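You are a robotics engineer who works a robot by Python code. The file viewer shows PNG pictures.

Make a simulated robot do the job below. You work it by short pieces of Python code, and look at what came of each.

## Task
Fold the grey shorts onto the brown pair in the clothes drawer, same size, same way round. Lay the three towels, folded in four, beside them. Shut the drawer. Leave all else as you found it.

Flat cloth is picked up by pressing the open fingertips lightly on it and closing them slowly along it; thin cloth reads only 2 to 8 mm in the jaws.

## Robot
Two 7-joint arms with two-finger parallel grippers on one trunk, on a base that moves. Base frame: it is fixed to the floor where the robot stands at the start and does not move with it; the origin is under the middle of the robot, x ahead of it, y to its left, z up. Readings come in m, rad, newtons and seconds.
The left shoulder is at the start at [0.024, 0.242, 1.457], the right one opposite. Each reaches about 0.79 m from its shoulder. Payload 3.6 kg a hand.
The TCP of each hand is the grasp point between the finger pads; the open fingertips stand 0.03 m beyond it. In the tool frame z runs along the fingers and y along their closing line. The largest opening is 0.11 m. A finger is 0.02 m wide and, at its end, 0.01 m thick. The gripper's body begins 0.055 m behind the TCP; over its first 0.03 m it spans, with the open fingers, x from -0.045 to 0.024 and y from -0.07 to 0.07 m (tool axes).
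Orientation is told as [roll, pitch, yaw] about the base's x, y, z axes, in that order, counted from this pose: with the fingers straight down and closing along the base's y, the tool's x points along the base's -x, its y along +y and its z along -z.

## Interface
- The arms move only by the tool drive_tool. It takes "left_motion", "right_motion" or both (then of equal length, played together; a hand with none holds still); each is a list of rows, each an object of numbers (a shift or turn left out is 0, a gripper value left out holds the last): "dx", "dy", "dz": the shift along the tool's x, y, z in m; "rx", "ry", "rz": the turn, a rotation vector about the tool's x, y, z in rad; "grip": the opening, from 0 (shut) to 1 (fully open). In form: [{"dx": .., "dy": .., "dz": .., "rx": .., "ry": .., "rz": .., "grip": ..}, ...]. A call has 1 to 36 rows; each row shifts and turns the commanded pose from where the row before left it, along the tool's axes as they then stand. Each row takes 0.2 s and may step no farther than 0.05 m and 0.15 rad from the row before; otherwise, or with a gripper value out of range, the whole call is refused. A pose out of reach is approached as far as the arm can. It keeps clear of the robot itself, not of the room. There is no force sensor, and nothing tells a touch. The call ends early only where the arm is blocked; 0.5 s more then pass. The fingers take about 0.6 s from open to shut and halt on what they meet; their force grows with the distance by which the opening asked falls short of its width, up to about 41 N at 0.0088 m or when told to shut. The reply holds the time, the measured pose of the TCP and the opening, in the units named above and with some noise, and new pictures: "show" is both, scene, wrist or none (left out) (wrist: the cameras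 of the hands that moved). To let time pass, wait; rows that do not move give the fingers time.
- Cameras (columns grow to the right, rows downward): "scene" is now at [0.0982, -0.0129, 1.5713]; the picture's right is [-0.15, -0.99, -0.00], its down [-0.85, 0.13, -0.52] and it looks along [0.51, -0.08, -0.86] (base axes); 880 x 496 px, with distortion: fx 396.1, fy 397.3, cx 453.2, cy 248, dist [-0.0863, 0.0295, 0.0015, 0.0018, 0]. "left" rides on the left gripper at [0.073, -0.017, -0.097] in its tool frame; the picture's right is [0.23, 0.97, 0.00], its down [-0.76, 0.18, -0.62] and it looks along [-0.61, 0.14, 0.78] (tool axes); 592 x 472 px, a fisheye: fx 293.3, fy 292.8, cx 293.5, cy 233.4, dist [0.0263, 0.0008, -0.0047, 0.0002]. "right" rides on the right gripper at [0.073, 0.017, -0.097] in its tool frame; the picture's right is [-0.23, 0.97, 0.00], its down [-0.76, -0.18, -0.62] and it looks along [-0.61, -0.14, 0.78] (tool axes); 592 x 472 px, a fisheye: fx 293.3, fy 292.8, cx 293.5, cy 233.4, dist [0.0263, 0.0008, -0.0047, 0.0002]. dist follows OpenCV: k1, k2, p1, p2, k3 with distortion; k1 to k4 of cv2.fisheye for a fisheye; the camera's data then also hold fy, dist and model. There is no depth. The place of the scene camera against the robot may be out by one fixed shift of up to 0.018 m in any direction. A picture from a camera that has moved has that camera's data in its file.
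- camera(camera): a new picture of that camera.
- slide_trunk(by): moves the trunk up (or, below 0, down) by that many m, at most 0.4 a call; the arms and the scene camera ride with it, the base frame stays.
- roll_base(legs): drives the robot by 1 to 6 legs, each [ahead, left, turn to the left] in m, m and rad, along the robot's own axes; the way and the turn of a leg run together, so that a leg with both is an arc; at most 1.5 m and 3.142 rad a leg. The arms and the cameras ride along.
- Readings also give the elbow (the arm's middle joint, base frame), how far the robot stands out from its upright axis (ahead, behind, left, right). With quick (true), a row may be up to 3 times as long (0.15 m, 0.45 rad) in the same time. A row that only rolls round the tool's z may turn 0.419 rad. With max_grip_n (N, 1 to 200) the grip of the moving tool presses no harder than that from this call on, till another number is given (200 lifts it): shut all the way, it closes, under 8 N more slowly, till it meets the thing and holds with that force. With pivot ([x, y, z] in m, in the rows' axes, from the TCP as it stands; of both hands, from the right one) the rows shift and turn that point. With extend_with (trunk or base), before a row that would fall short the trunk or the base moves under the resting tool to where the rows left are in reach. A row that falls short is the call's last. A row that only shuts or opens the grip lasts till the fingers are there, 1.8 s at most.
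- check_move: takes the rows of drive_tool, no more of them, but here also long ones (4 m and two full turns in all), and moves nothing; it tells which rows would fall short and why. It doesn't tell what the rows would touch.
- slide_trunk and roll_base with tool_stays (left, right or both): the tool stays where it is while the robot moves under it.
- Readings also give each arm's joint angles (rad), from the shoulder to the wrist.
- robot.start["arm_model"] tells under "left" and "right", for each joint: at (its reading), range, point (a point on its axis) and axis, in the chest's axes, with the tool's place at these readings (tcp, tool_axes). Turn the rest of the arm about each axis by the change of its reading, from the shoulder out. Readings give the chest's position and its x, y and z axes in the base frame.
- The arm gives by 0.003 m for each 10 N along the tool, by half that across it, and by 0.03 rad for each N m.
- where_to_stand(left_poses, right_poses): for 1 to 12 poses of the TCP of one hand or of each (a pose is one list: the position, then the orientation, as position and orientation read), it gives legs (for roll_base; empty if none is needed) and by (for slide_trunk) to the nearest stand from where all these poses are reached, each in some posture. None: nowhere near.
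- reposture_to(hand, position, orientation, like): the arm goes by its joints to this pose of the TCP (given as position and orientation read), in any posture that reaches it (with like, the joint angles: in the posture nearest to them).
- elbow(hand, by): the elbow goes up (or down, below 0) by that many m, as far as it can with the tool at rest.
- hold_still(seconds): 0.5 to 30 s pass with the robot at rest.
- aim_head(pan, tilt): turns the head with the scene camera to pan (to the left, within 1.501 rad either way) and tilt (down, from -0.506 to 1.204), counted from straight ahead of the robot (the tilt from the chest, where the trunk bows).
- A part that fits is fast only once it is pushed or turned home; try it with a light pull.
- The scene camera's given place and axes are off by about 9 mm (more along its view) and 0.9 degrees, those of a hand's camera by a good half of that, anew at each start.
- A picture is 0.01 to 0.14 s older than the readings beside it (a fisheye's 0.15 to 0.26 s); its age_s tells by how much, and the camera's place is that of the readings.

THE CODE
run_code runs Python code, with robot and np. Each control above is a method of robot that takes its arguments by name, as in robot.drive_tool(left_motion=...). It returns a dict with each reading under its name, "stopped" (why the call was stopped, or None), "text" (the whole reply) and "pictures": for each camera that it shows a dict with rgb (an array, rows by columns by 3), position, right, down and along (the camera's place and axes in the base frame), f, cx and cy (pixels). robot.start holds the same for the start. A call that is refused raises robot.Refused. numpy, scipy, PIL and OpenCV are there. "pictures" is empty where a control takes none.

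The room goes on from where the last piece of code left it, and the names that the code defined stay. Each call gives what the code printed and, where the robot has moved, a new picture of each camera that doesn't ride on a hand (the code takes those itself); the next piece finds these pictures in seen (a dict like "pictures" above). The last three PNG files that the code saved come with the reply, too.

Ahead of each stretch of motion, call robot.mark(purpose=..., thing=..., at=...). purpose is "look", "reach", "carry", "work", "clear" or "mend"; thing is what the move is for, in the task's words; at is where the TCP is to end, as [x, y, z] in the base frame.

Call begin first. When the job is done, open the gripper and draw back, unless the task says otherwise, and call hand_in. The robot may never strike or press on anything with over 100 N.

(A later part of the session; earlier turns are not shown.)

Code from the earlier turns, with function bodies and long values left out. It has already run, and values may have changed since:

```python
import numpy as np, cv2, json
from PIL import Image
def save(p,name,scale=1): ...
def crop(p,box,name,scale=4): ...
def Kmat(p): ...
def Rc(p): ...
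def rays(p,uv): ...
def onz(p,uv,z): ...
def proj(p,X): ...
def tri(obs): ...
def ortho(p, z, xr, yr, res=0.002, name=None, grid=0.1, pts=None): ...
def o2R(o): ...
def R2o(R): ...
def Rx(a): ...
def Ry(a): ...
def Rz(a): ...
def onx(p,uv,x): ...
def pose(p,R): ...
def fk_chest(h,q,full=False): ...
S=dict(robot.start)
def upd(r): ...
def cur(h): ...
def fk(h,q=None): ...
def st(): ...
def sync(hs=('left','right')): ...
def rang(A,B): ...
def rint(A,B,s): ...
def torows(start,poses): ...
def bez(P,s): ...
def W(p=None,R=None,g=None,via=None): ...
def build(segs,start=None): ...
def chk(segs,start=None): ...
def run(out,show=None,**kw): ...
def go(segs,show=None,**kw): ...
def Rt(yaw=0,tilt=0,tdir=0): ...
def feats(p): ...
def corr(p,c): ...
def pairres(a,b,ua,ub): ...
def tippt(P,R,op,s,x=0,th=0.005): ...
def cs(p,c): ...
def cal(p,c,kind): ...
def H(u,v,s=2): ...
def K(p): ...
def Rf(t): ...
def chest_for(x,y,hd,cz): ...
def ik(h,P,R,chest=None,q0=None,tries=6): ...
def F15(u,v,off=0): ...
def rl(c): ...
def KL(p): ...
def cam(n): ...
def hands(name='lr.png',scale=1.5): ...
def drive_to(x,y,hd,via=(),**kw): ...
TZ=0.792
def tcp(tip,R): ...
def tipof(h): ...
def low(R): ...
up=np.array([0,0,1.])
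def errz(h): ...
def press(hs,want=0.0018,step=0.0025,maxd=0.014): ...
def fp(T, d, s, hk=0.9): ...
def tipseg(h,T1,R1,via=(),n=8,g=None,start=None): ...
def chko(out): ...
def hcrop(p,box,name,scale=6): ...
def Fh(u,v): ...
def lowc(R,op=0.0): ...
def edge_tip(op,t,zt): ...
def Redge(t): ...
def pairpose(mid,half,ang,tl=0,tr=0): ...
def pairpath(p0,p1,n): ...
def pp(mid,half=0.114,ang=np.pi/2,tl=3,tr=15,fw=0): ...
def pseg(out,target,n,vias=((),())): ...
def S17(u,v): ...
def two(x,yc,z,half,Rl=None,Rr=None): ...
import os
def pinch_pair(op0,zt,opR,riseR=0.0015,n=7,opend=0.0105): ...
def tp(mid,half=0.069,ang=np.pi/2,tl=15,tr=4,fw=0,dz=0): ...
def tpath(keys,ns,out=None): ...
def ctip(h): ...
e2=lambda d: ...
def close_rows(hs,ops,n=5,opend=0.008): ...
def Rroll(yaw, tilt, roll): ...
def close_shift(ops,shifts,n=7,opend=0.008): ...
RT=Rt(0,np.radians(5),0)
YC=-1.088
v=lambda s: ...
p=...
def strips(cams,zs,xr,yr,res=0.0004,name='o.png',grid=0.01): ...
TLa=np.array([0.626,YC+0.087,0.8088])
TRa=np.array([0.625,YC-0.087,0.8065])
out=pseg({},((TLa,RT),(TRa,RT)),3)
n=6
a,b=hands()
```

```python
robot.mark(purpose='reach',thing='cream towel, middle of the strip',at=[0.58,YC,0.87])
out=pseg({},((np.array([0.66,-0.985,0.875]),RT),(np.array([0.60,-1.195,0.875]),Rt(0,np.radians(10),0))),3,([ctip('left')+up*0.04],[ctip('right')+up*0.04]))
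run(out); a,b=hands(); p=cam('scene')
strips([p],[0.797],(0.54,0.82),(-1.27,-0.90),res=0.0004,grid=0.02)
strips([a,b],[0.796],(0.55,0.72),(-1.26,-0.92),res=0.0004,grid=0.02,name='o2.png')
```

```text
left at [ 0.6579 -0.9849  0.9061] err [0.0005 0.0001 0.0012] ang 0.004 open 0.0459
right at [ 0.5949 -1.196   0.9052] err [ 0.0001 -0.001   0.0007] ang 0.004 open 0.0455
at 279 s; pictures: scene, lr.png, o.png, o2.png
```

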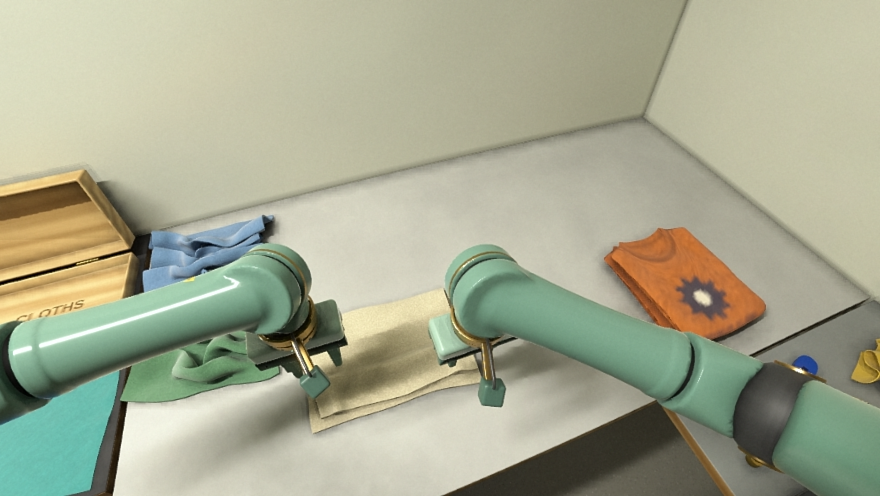

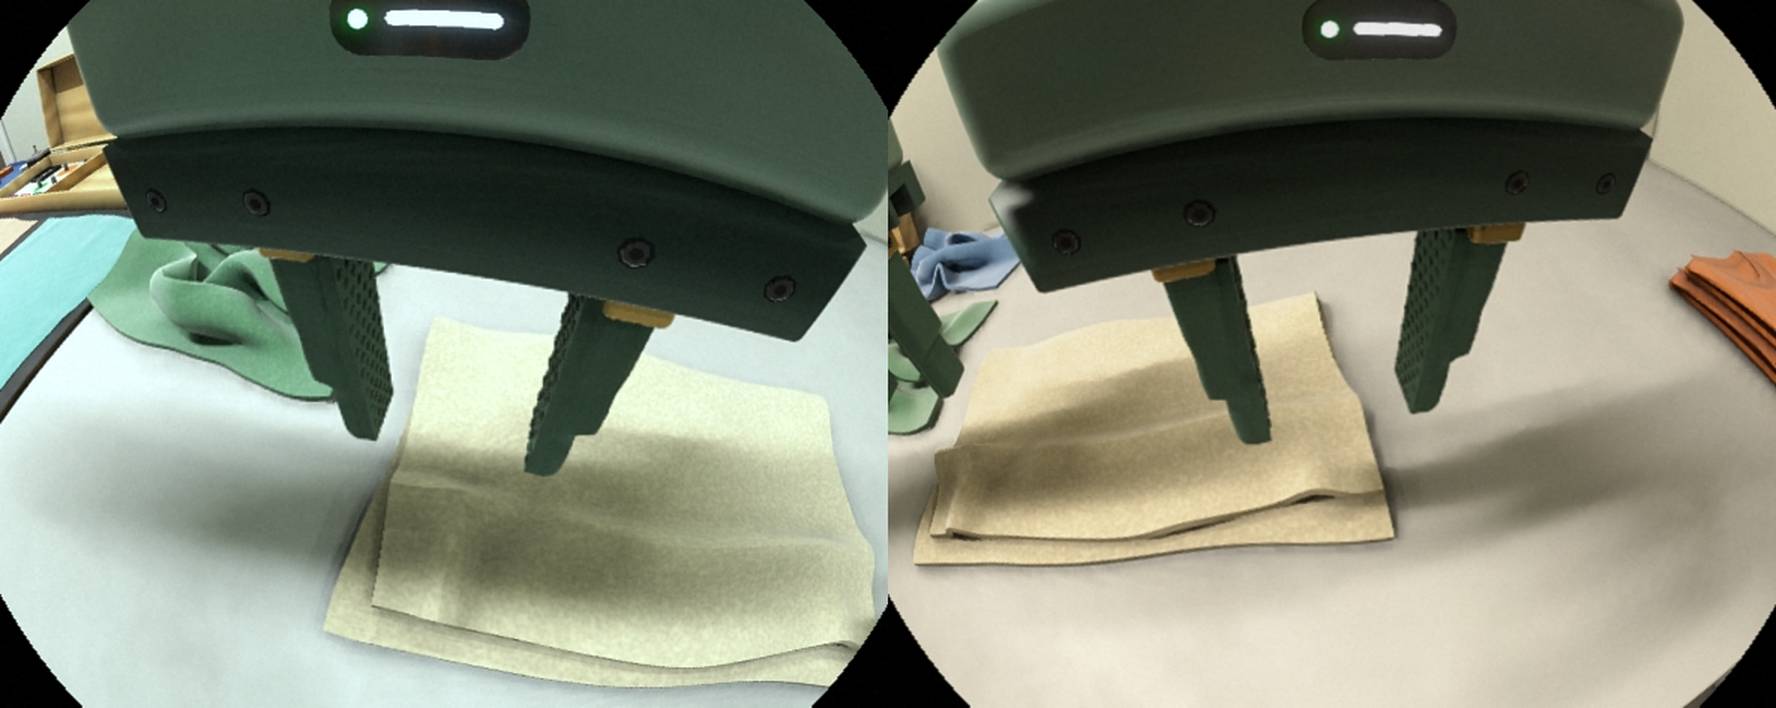

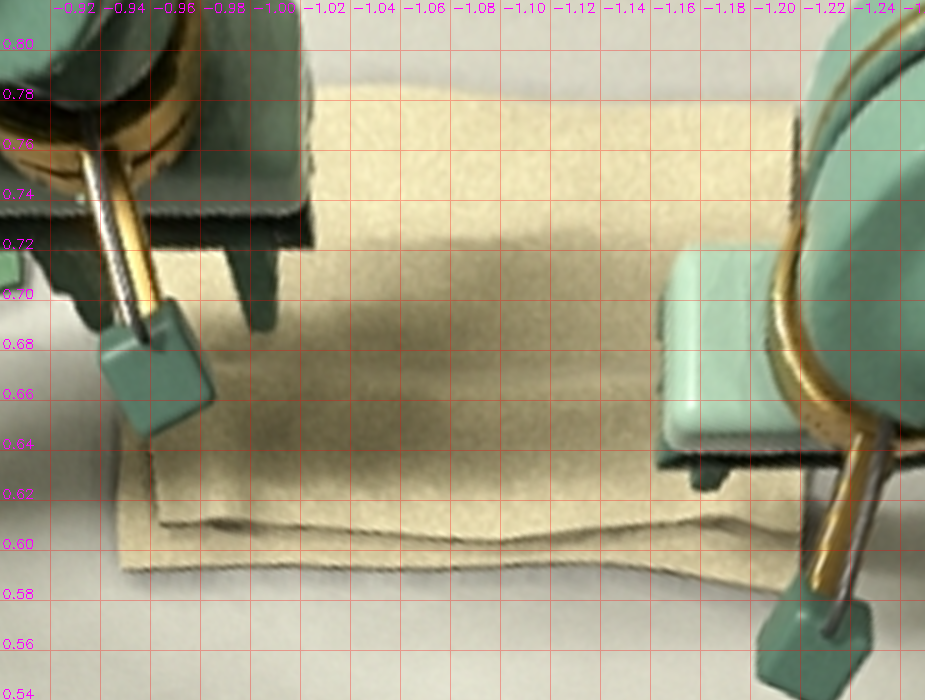

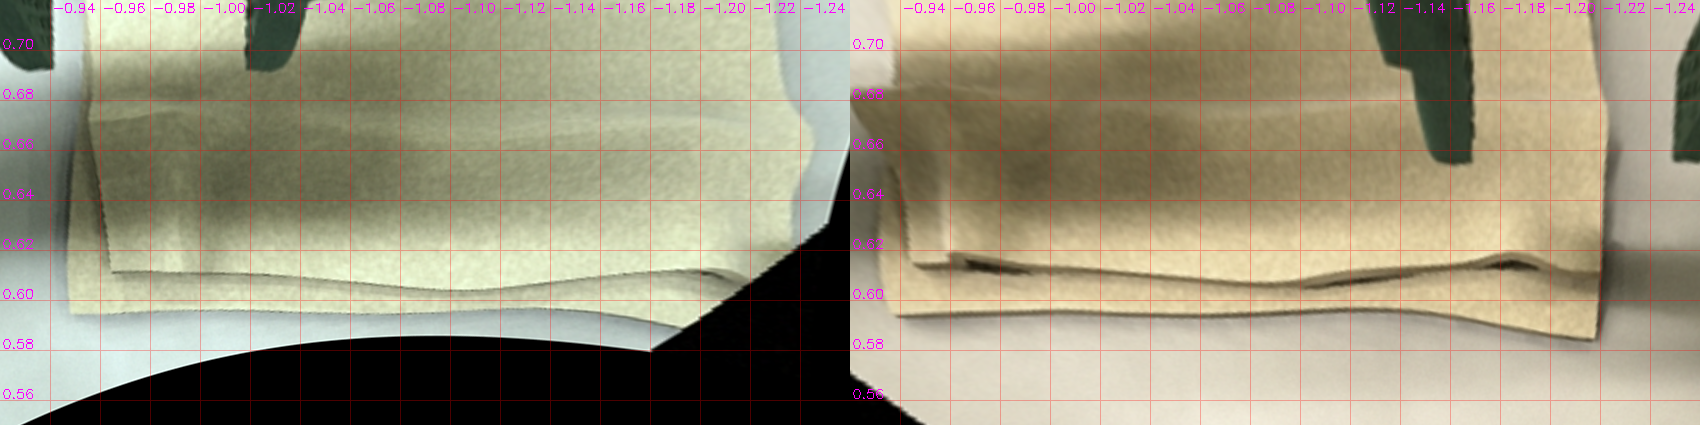

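```python
YM=-1.086
RL=Rt(0,np.radians(8),0); RR=Rt(0,np.radians(28),0)
def lowedge_tip(x,y,z,t): return np.array([x+0.01*np.cos(np.radians(t)),y,z+0.01*np.sin(np.radians(t))])
TR=lowedge_tip(0.597,YM,0.822,28); TL=np.array([0.753,YM,0.835])
out=dict(left=tipseg('left',TL,RL,via=[np.array([0.75,-1.0,0.875]),TL+up*0.03],n=7),
         right=tipseg('right',TR,RR,via=[np.array([0.585,-1.19,0.87]),TR+[-0.015,-0.01,0.03]],n=7))
out['right'][1]=(out['right'][1][0],out['right'][1][1],0.05/0.11)
if chko(out):
    run(out); a,b=hands()
    ortho(b,0.796,(0.56,0.68),(-1.16,-1.0),0.0002,'o.png',0.01,pts=[(0.597,YM+0.03),(0.597,YM-0.03)])
    ortho(a,0.805,(0.68,0.82),(-1.18,-0.98),0.0003,'o2.png',0.02,pts=[(0.753,YM+0.028),(0.753,YM-0.028)])
```

```text
chk n=7: every row is in reach
left at [ 0.7491 -1.0869  0.8659] err [ 0.0003 -0.0009  0.0012] ang 0.004 open 0.0459
right at [ 0.5915 -1.0862  0.854 ] err [-0.0002 -0.0002  0.0008] ang 0.005 open 0.0496
at 281 s; pictures: scene, lr.png, o.png, o2.png
```

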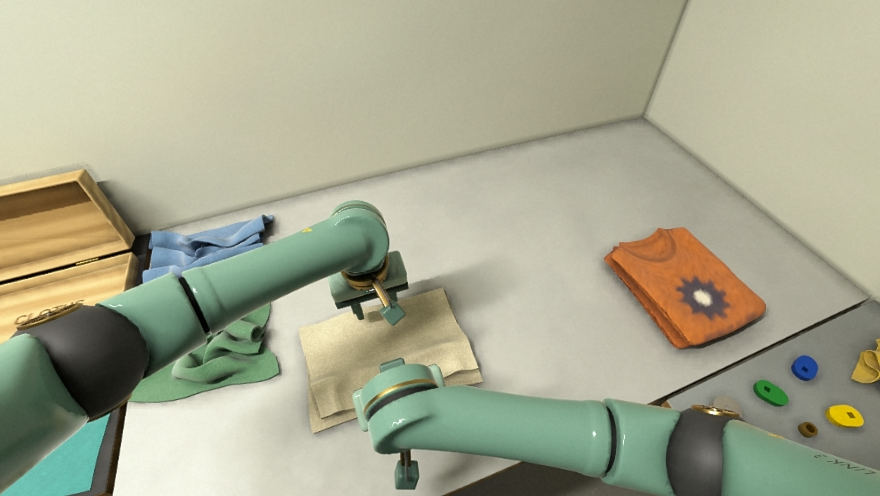

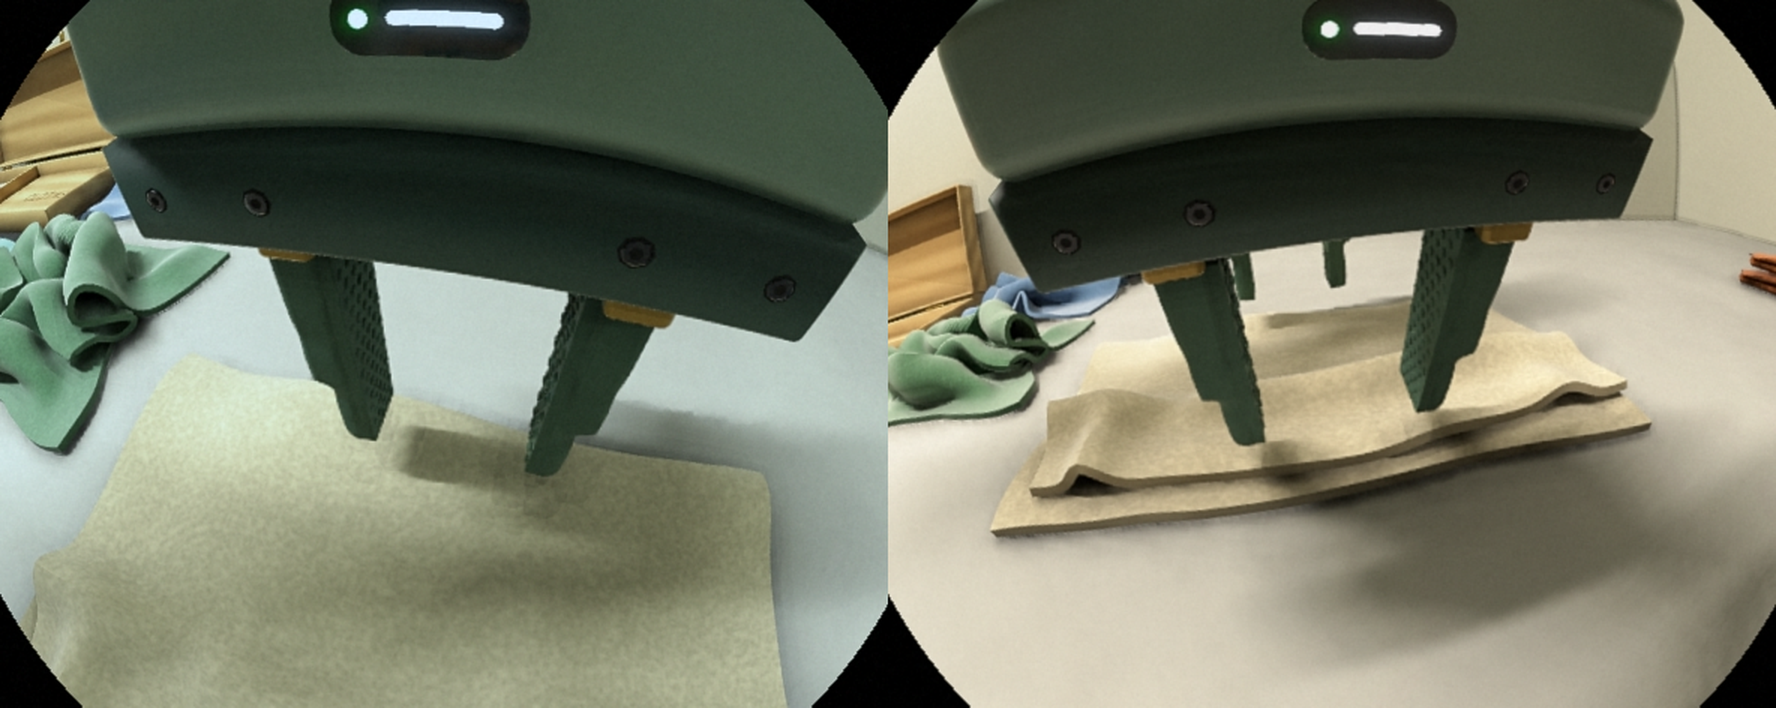

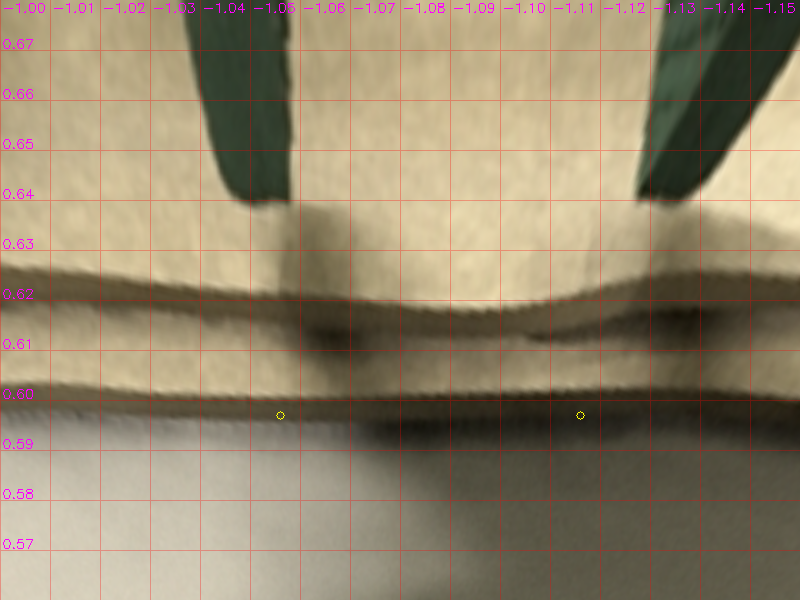

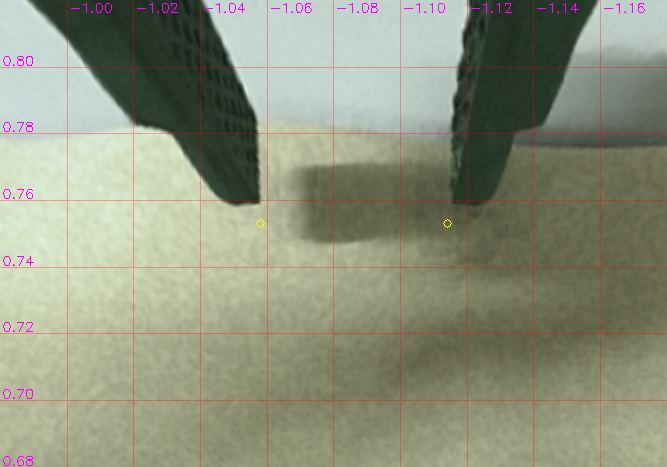

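```python
robot.mark(purpose='work',thing='cream towel, second fold',at=[0.593,YM,0.832])
TR=lowedge_tip(0.5985,YM,0.8007,28); TL=np.array([0.755,YM,0.8092])
run(dict(left=tipseg('left',TL,RL,n=3),right=tipseg('right',TR,RR,n=3)))
press(['left','right'],want=0.0014)
a,b=hands('lr0.png')
```

```text
left at [ 0.7509 -1.0859  0.8404] err [0.0001 0.0001 0.0015] ang 0.004 open 0.0459
right at [ 0.5931 -1.0862  0.8352] err [-0.0001 -0.0002  0.0033] ang 0.007 open 0.0496
contact {'left': (np.float64(0.0015), np.float64(0.8093)), 'right': (np.float64(0.0033), np.float64(0.804))}
at 282 s; pictures: scene, lr0.png
```

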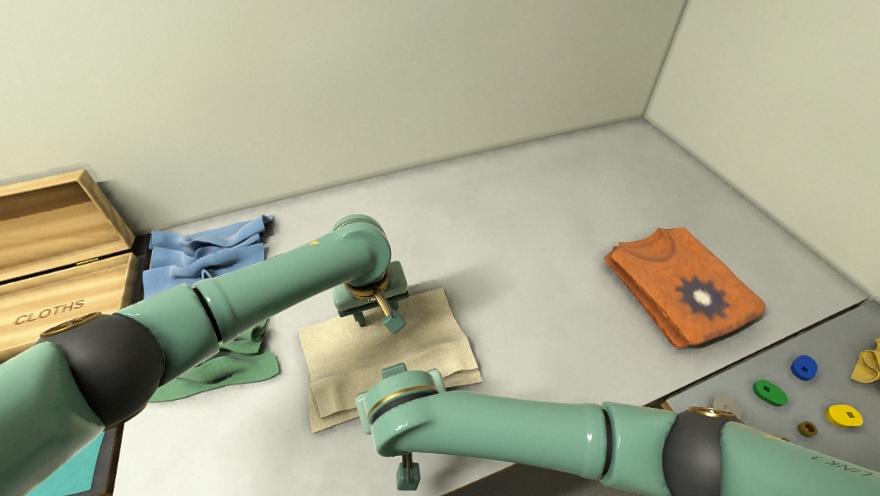

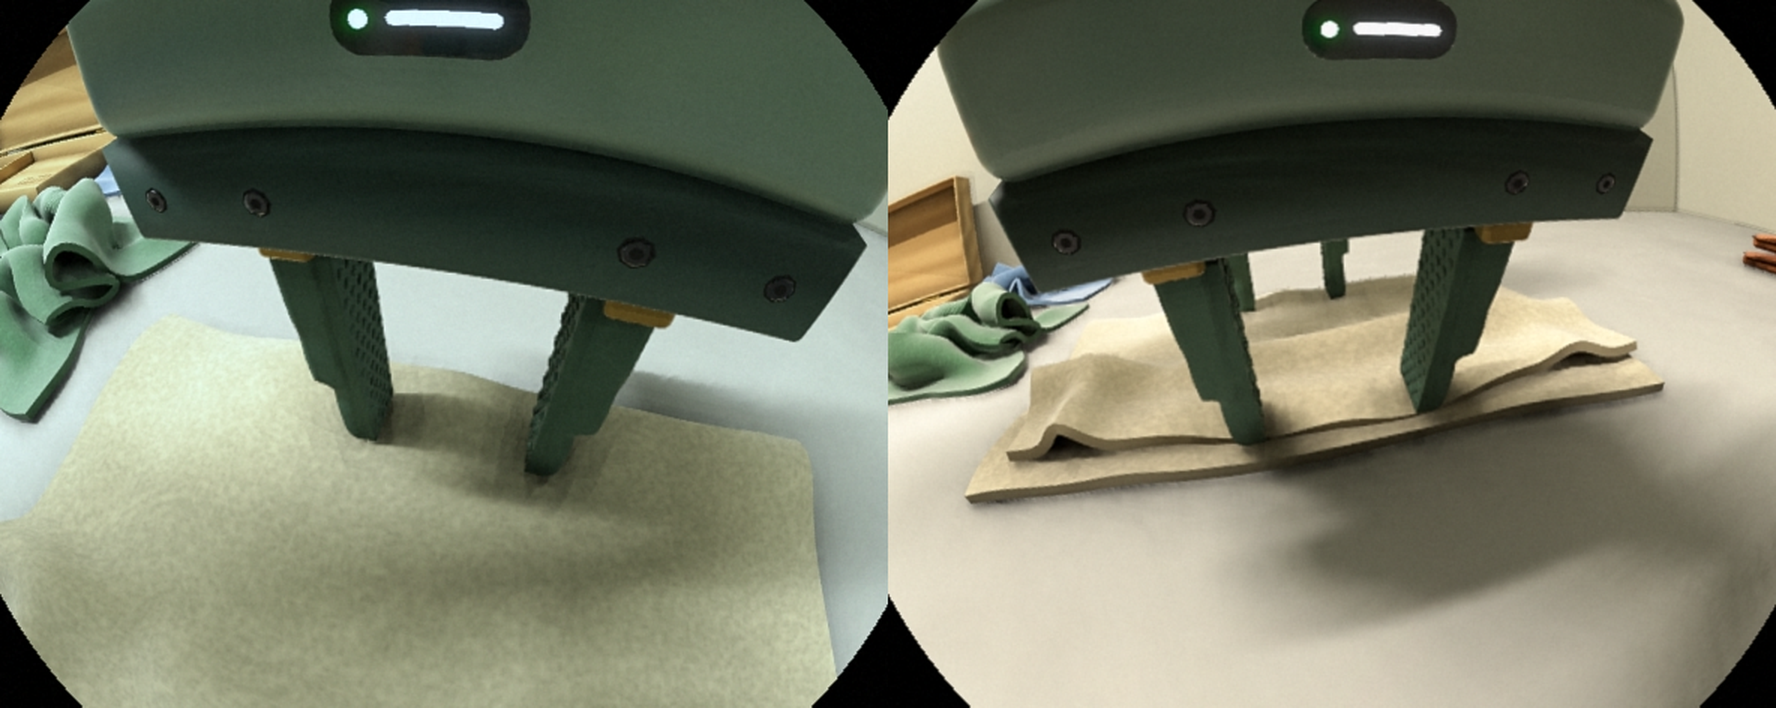

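```python
im=b['rgb'][::-1,::-1]; Image.fromarray(im[230:340,200:400]).resize((1600,880),Image.BICUBIC).save('z.png')
```

```text
at 282 s; pictures: z.png
```

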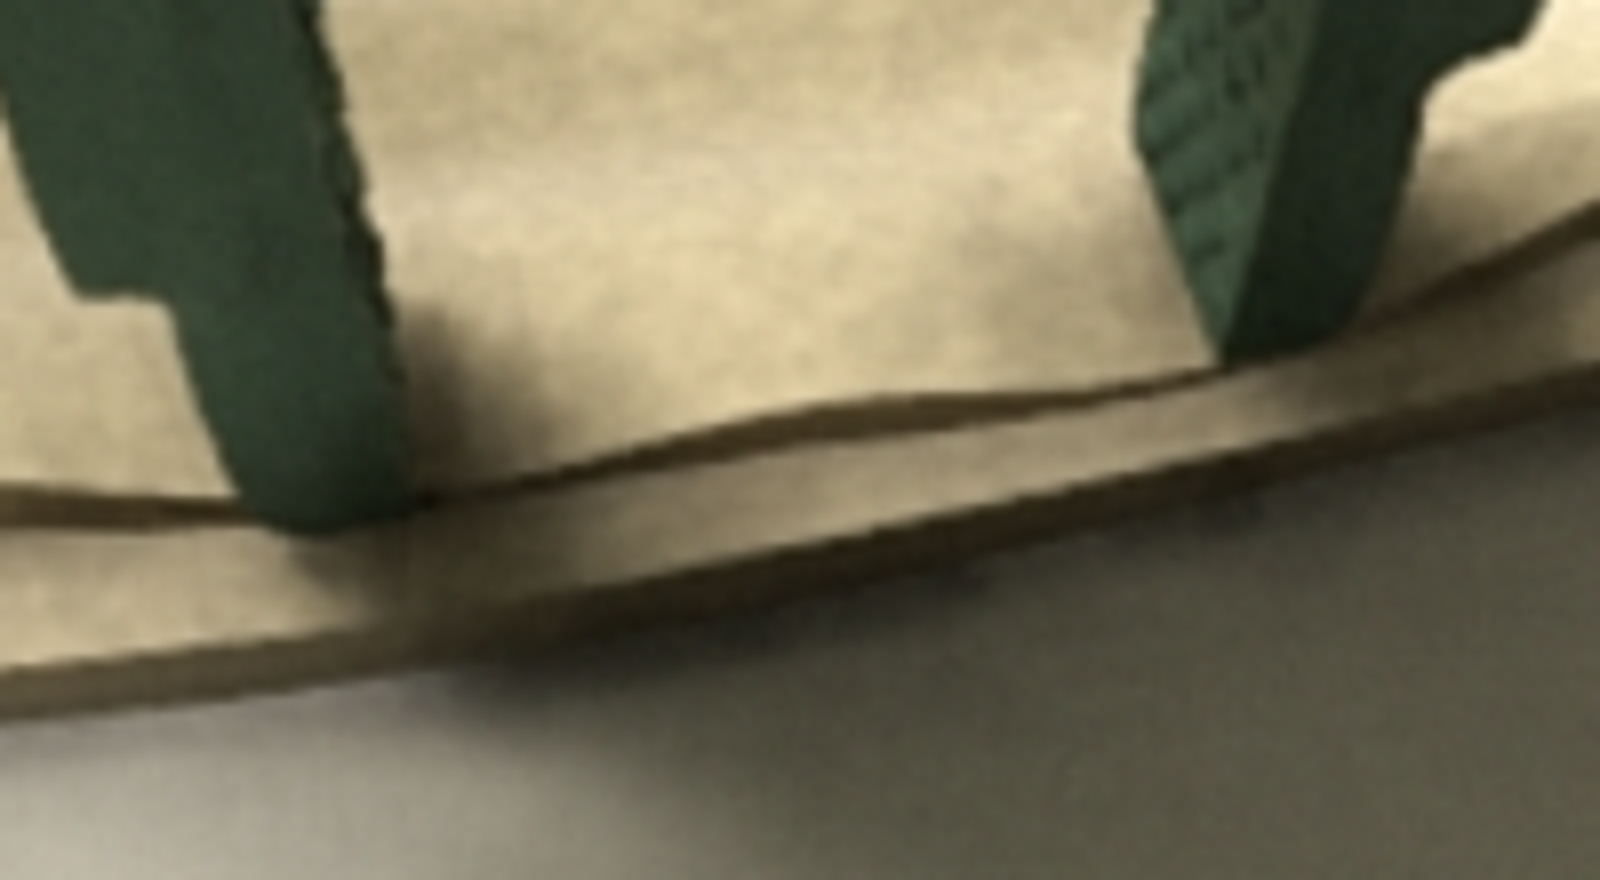

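```python
TR=lowedge_tip(0.5928,YM,0.8003,30); RR=Rt(0,np.radians(30),0)
run(dict(right=tipseg('right',TR,RR,via=[ctip('right')+up*0.012,TR+up*0.012],n=4)))
press(['right'],want=0.0014)
b=cam('right'); im=b['rgb'][::-1,::-1]; Image.fromarray(im[230:340,200:400]).resize((1600,880),Image.BICUBIC).save('z.png')
```

```text
right at [ 0.5865 -1.0862  0.8339] err [ 0.     -0.0002  0.0026] ang 0.005 open 0.0496
contact {'right': (np.float64(0.0026), np.float64(0.8029))}
at 284 s; pictures: scene, z.png
```

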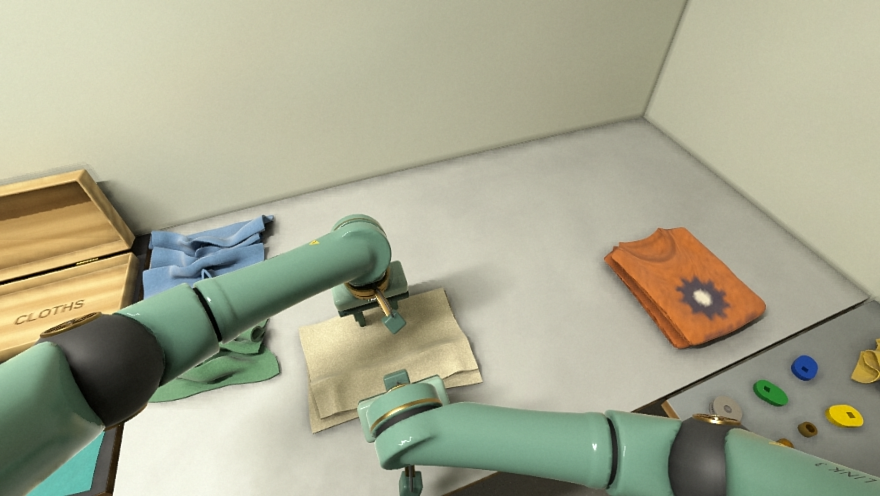

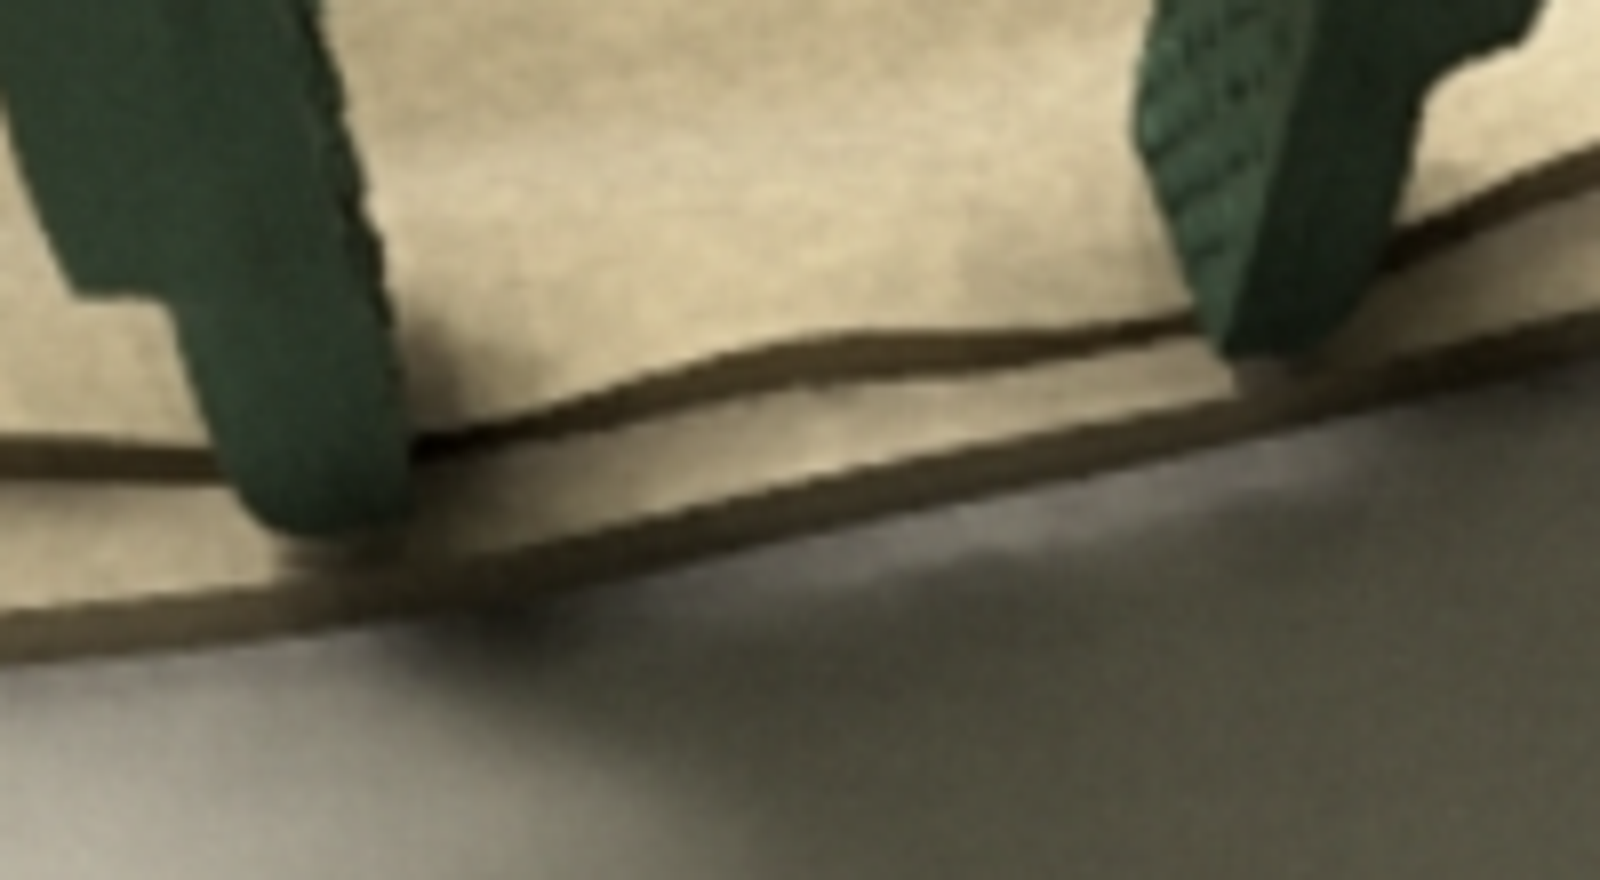

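```python
run(close_shift(dict(left=0.046,right=0.05),dict(left=[0,0,0],right=[0,0,0]),n=8))
a,b=hands()
im=b['rgb'][::-1,::-1]; Image.fromarray(im[230:340,200:400]).resize((1600,880),Image.BICUBIC).save('z.png')
```

```text
left at [ 0.7512 -1.0861  0.8411] err [ 0.0004 -0.0001  0.0022] ang 0.005 open 0.0044
right at [ 0.5862 -1.0859  0.8336] err [-0.0003  0.0001  0.0023] ang 0.009 open 0.0089
at 296 s; pictures: scene, lr.png, z.png
```

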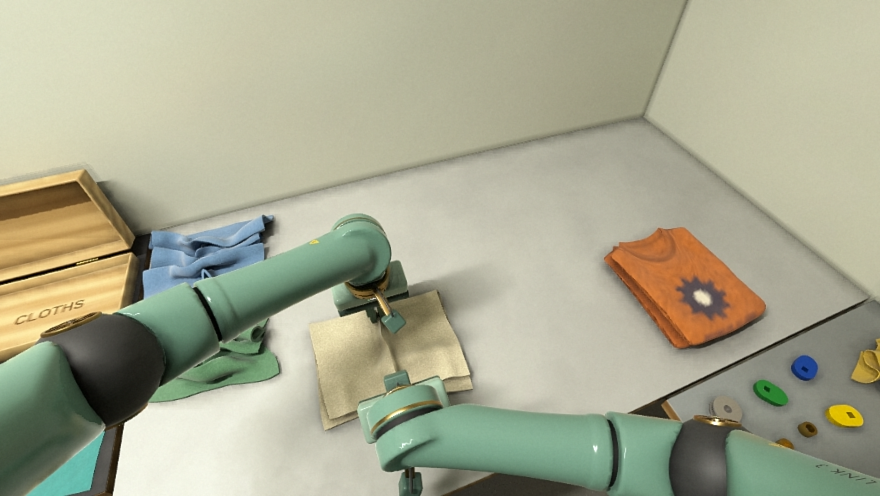

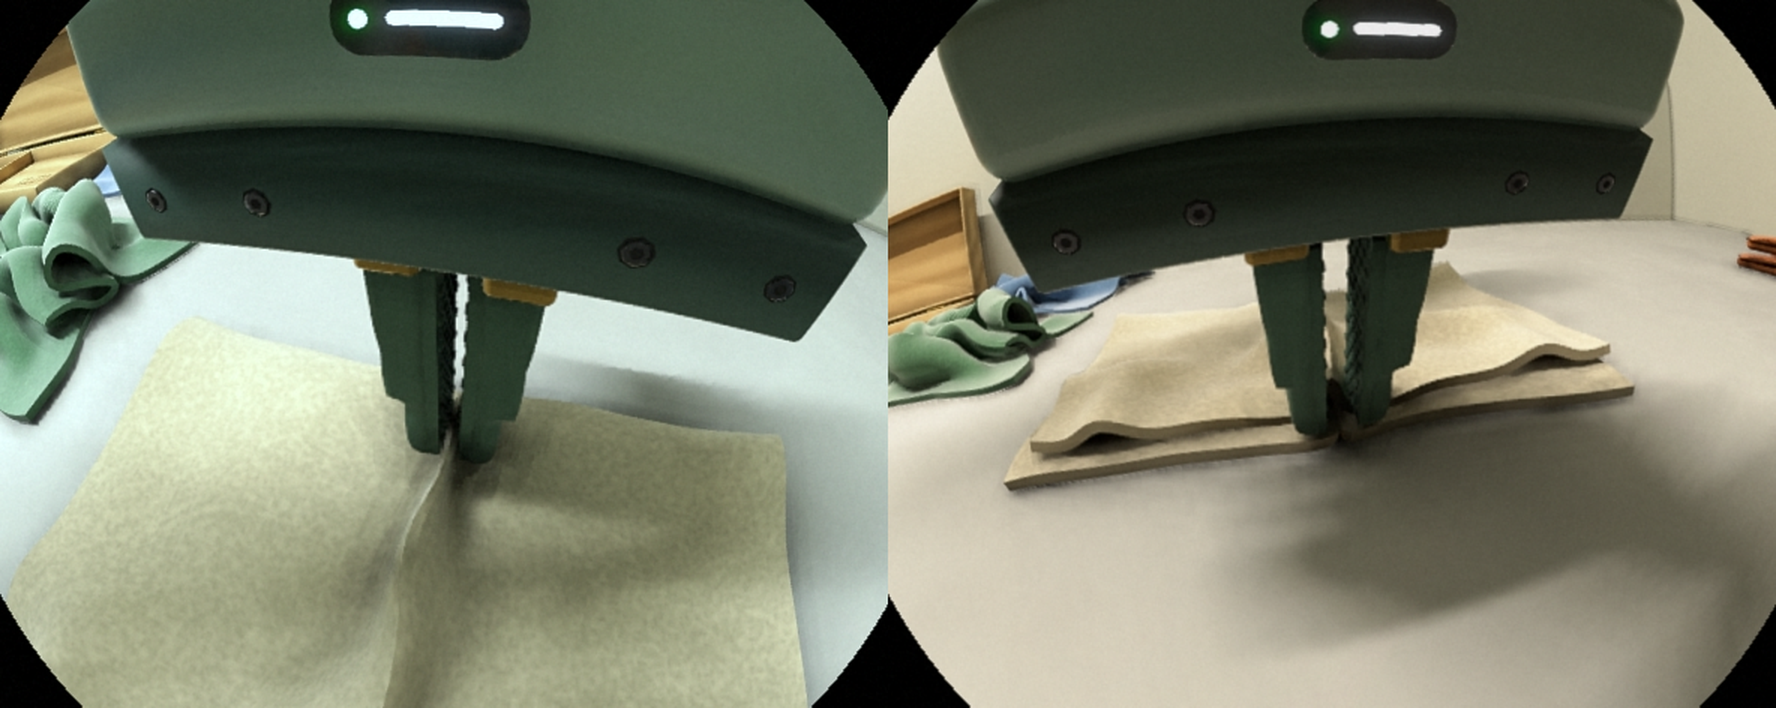

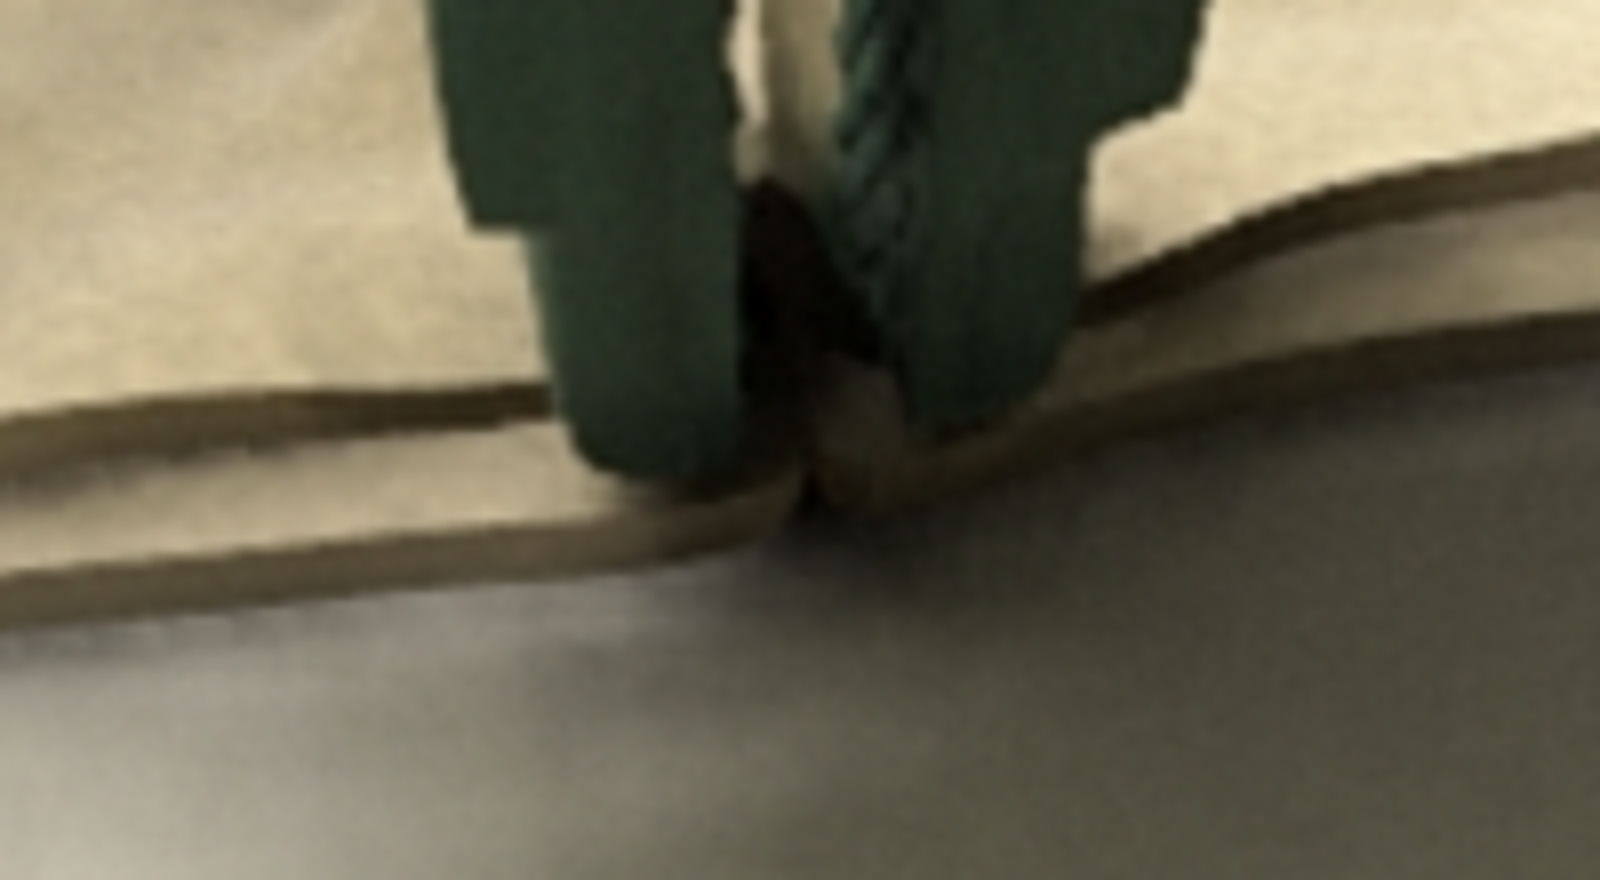

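```python
robot.mark(purpose='work',thing='cream towel, second fold',at=[0.66,YM,1.0])
TL0,TR0=ctip('left'),ctip('right'); print(TL0,TR0)
out=pseg({},((TL0+up*0.05,RL),(TR0+up*0.05,RR)),4)
run(out)
if S['right_opening']>0.006:
    out=pseg({},((TL0*[1,1,0]+[-0.02,0,0.975],Rt(0,np.radians(6),0)),(TR0*[1,1,0]+[-0.02,0,0.972],Rt(0,np.radians(24),0))),6)
    if chko(out): run(out)
a,b=hands(); p=cam('scene'); crop(p,(280,200,520,420),'z.png',4)
```

```text
[ 0.755  -1.086   0.8092] [ 0.6015 -1.086   0.8053]
left at [ 0.7507 -1.0867  0.8895] err [-0.0001 -0.0007  0.0006] ang 0.005 open 0.0044
right at [ 0.5863 -1.0866  0.8817] err [-0.0002 -0.0006  0.0004] ang 0.005 open 0.0056
at 298 s; pictures: scene, lr.png, z.png
```

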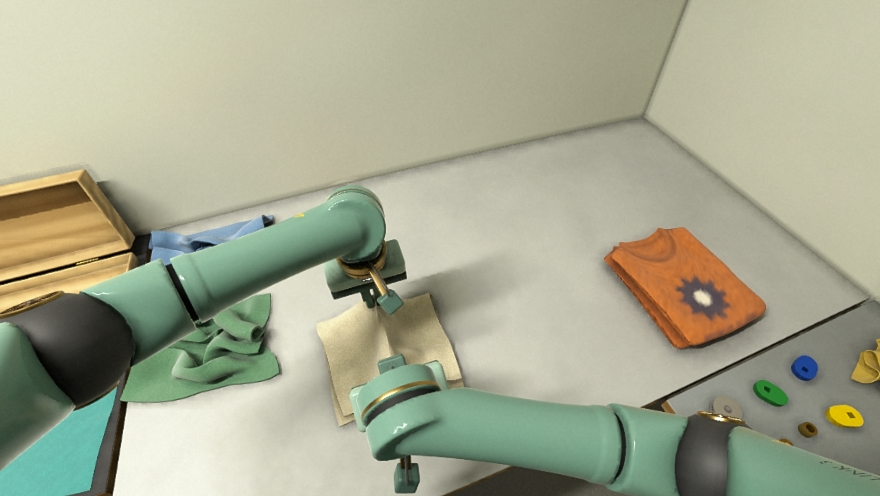

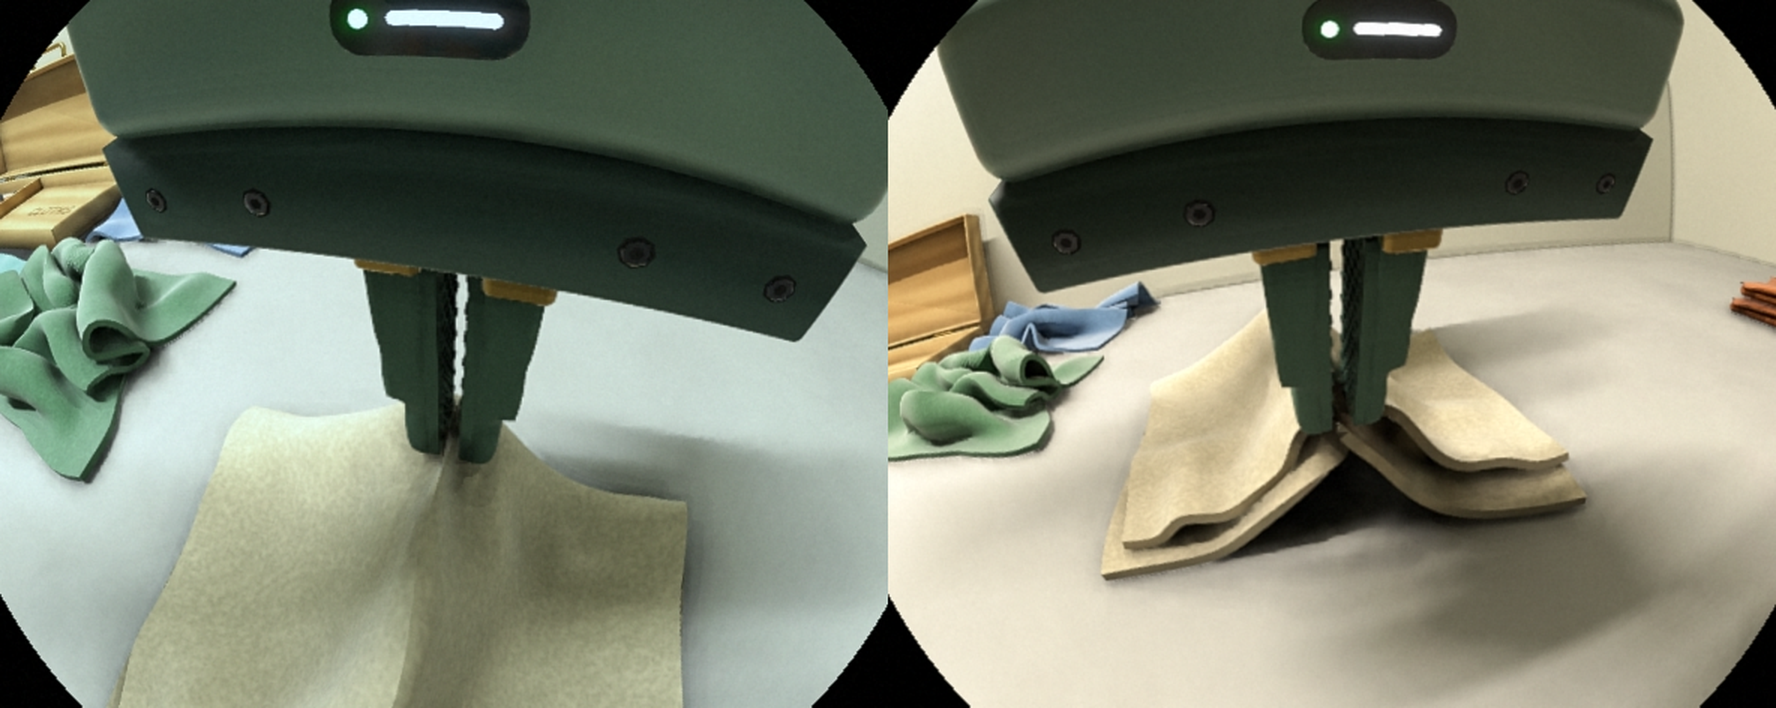

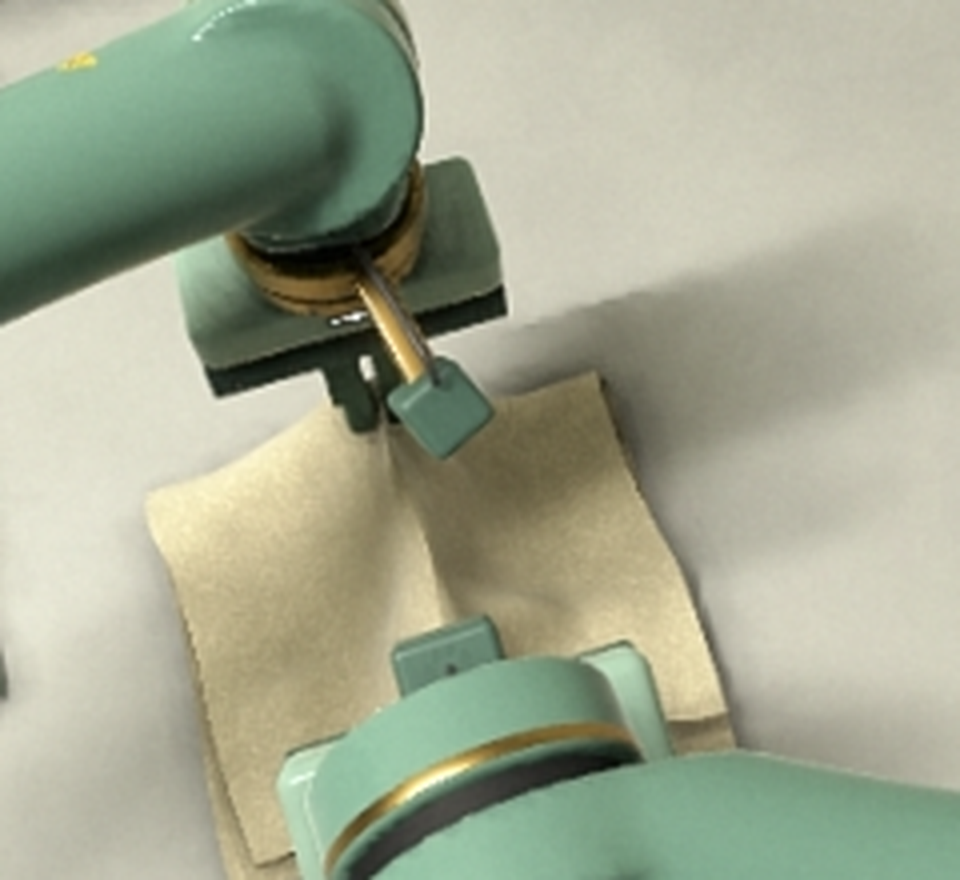

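```python
b=cam('right'); im=b['rgb'][::-1,::-1].astype(float)
c=np.clip(255*(im[230:340,220:380]/220)**0.55,0,255).astype(np.uint8)
Image.fromarray(c).resize((1280,880),Image.BICUBIC).save('z.png')
r=robot.camera(camera='right'); print(r['text'][:600])
```

```text
taken
at 298 s; pictures: z.png
```

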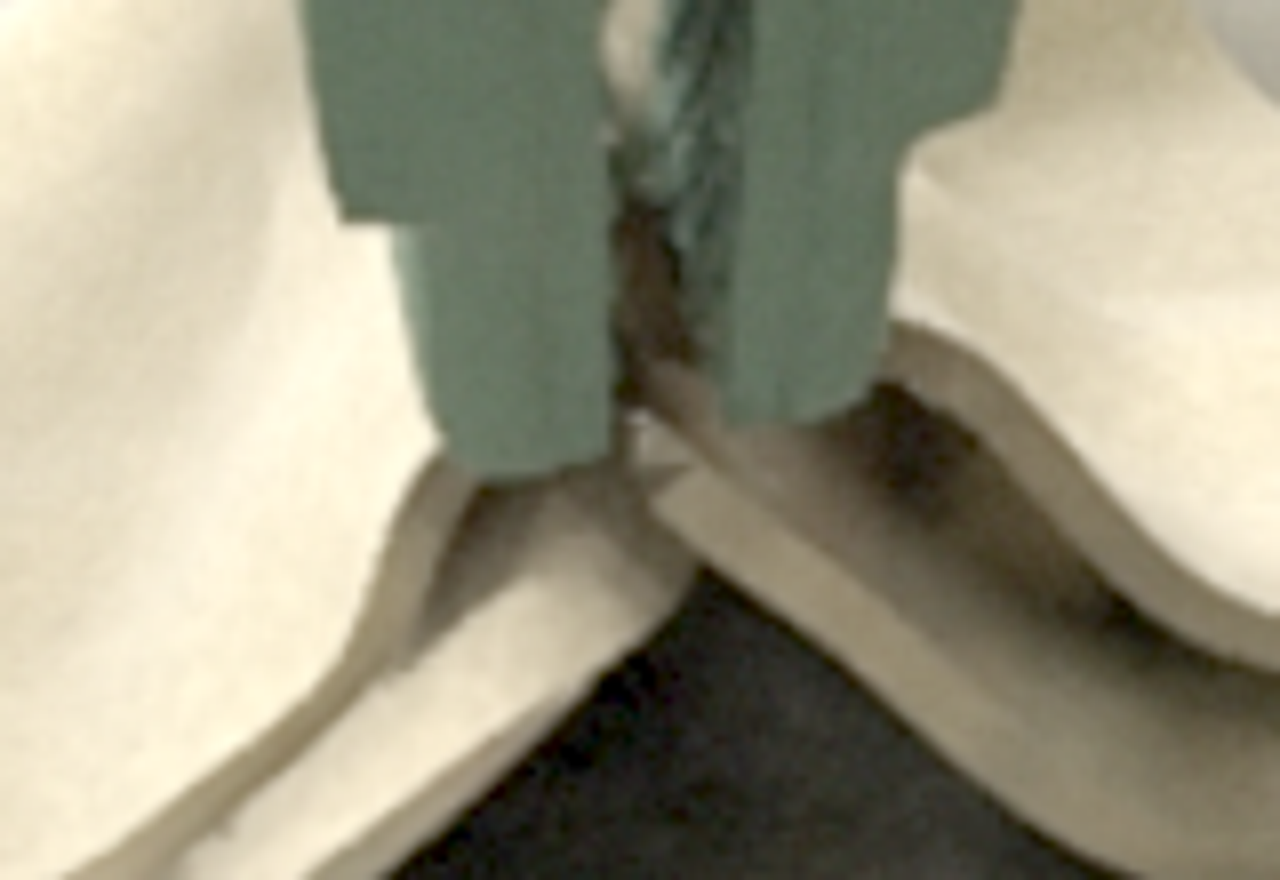

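```python
out=pseg({},((TL0+up*0.07,RL),(TR0+up*0.07,RR)),2)
run(out)
upd(robot.hold_still(seconds=1.0)); print(S['right_opening'],S['left_opening'])
b=cam('right'); im=b['rgb'][::-1,::-1].astype(float)
c=np.clip(255*(im[230:340,220:380]/220)**0.55,0,255).astype(np.uint8)
Image.fromarray(c).resize((1280,880),Image.BICUBIC).save('z.png')
```

```text
left at [ 0.7509 -1.0872  0.9101] err [ 0.0001 -0.0012  0.0012] ang 0.005 open 0.0044
right at [ 0.5866 -1.0868  0.9017] err [ 0.0001 -0.0008  0.0004] ang 0.005 open 0.0056
0.0056 0.0044
at 300 s; pictures: scene, z.png
```

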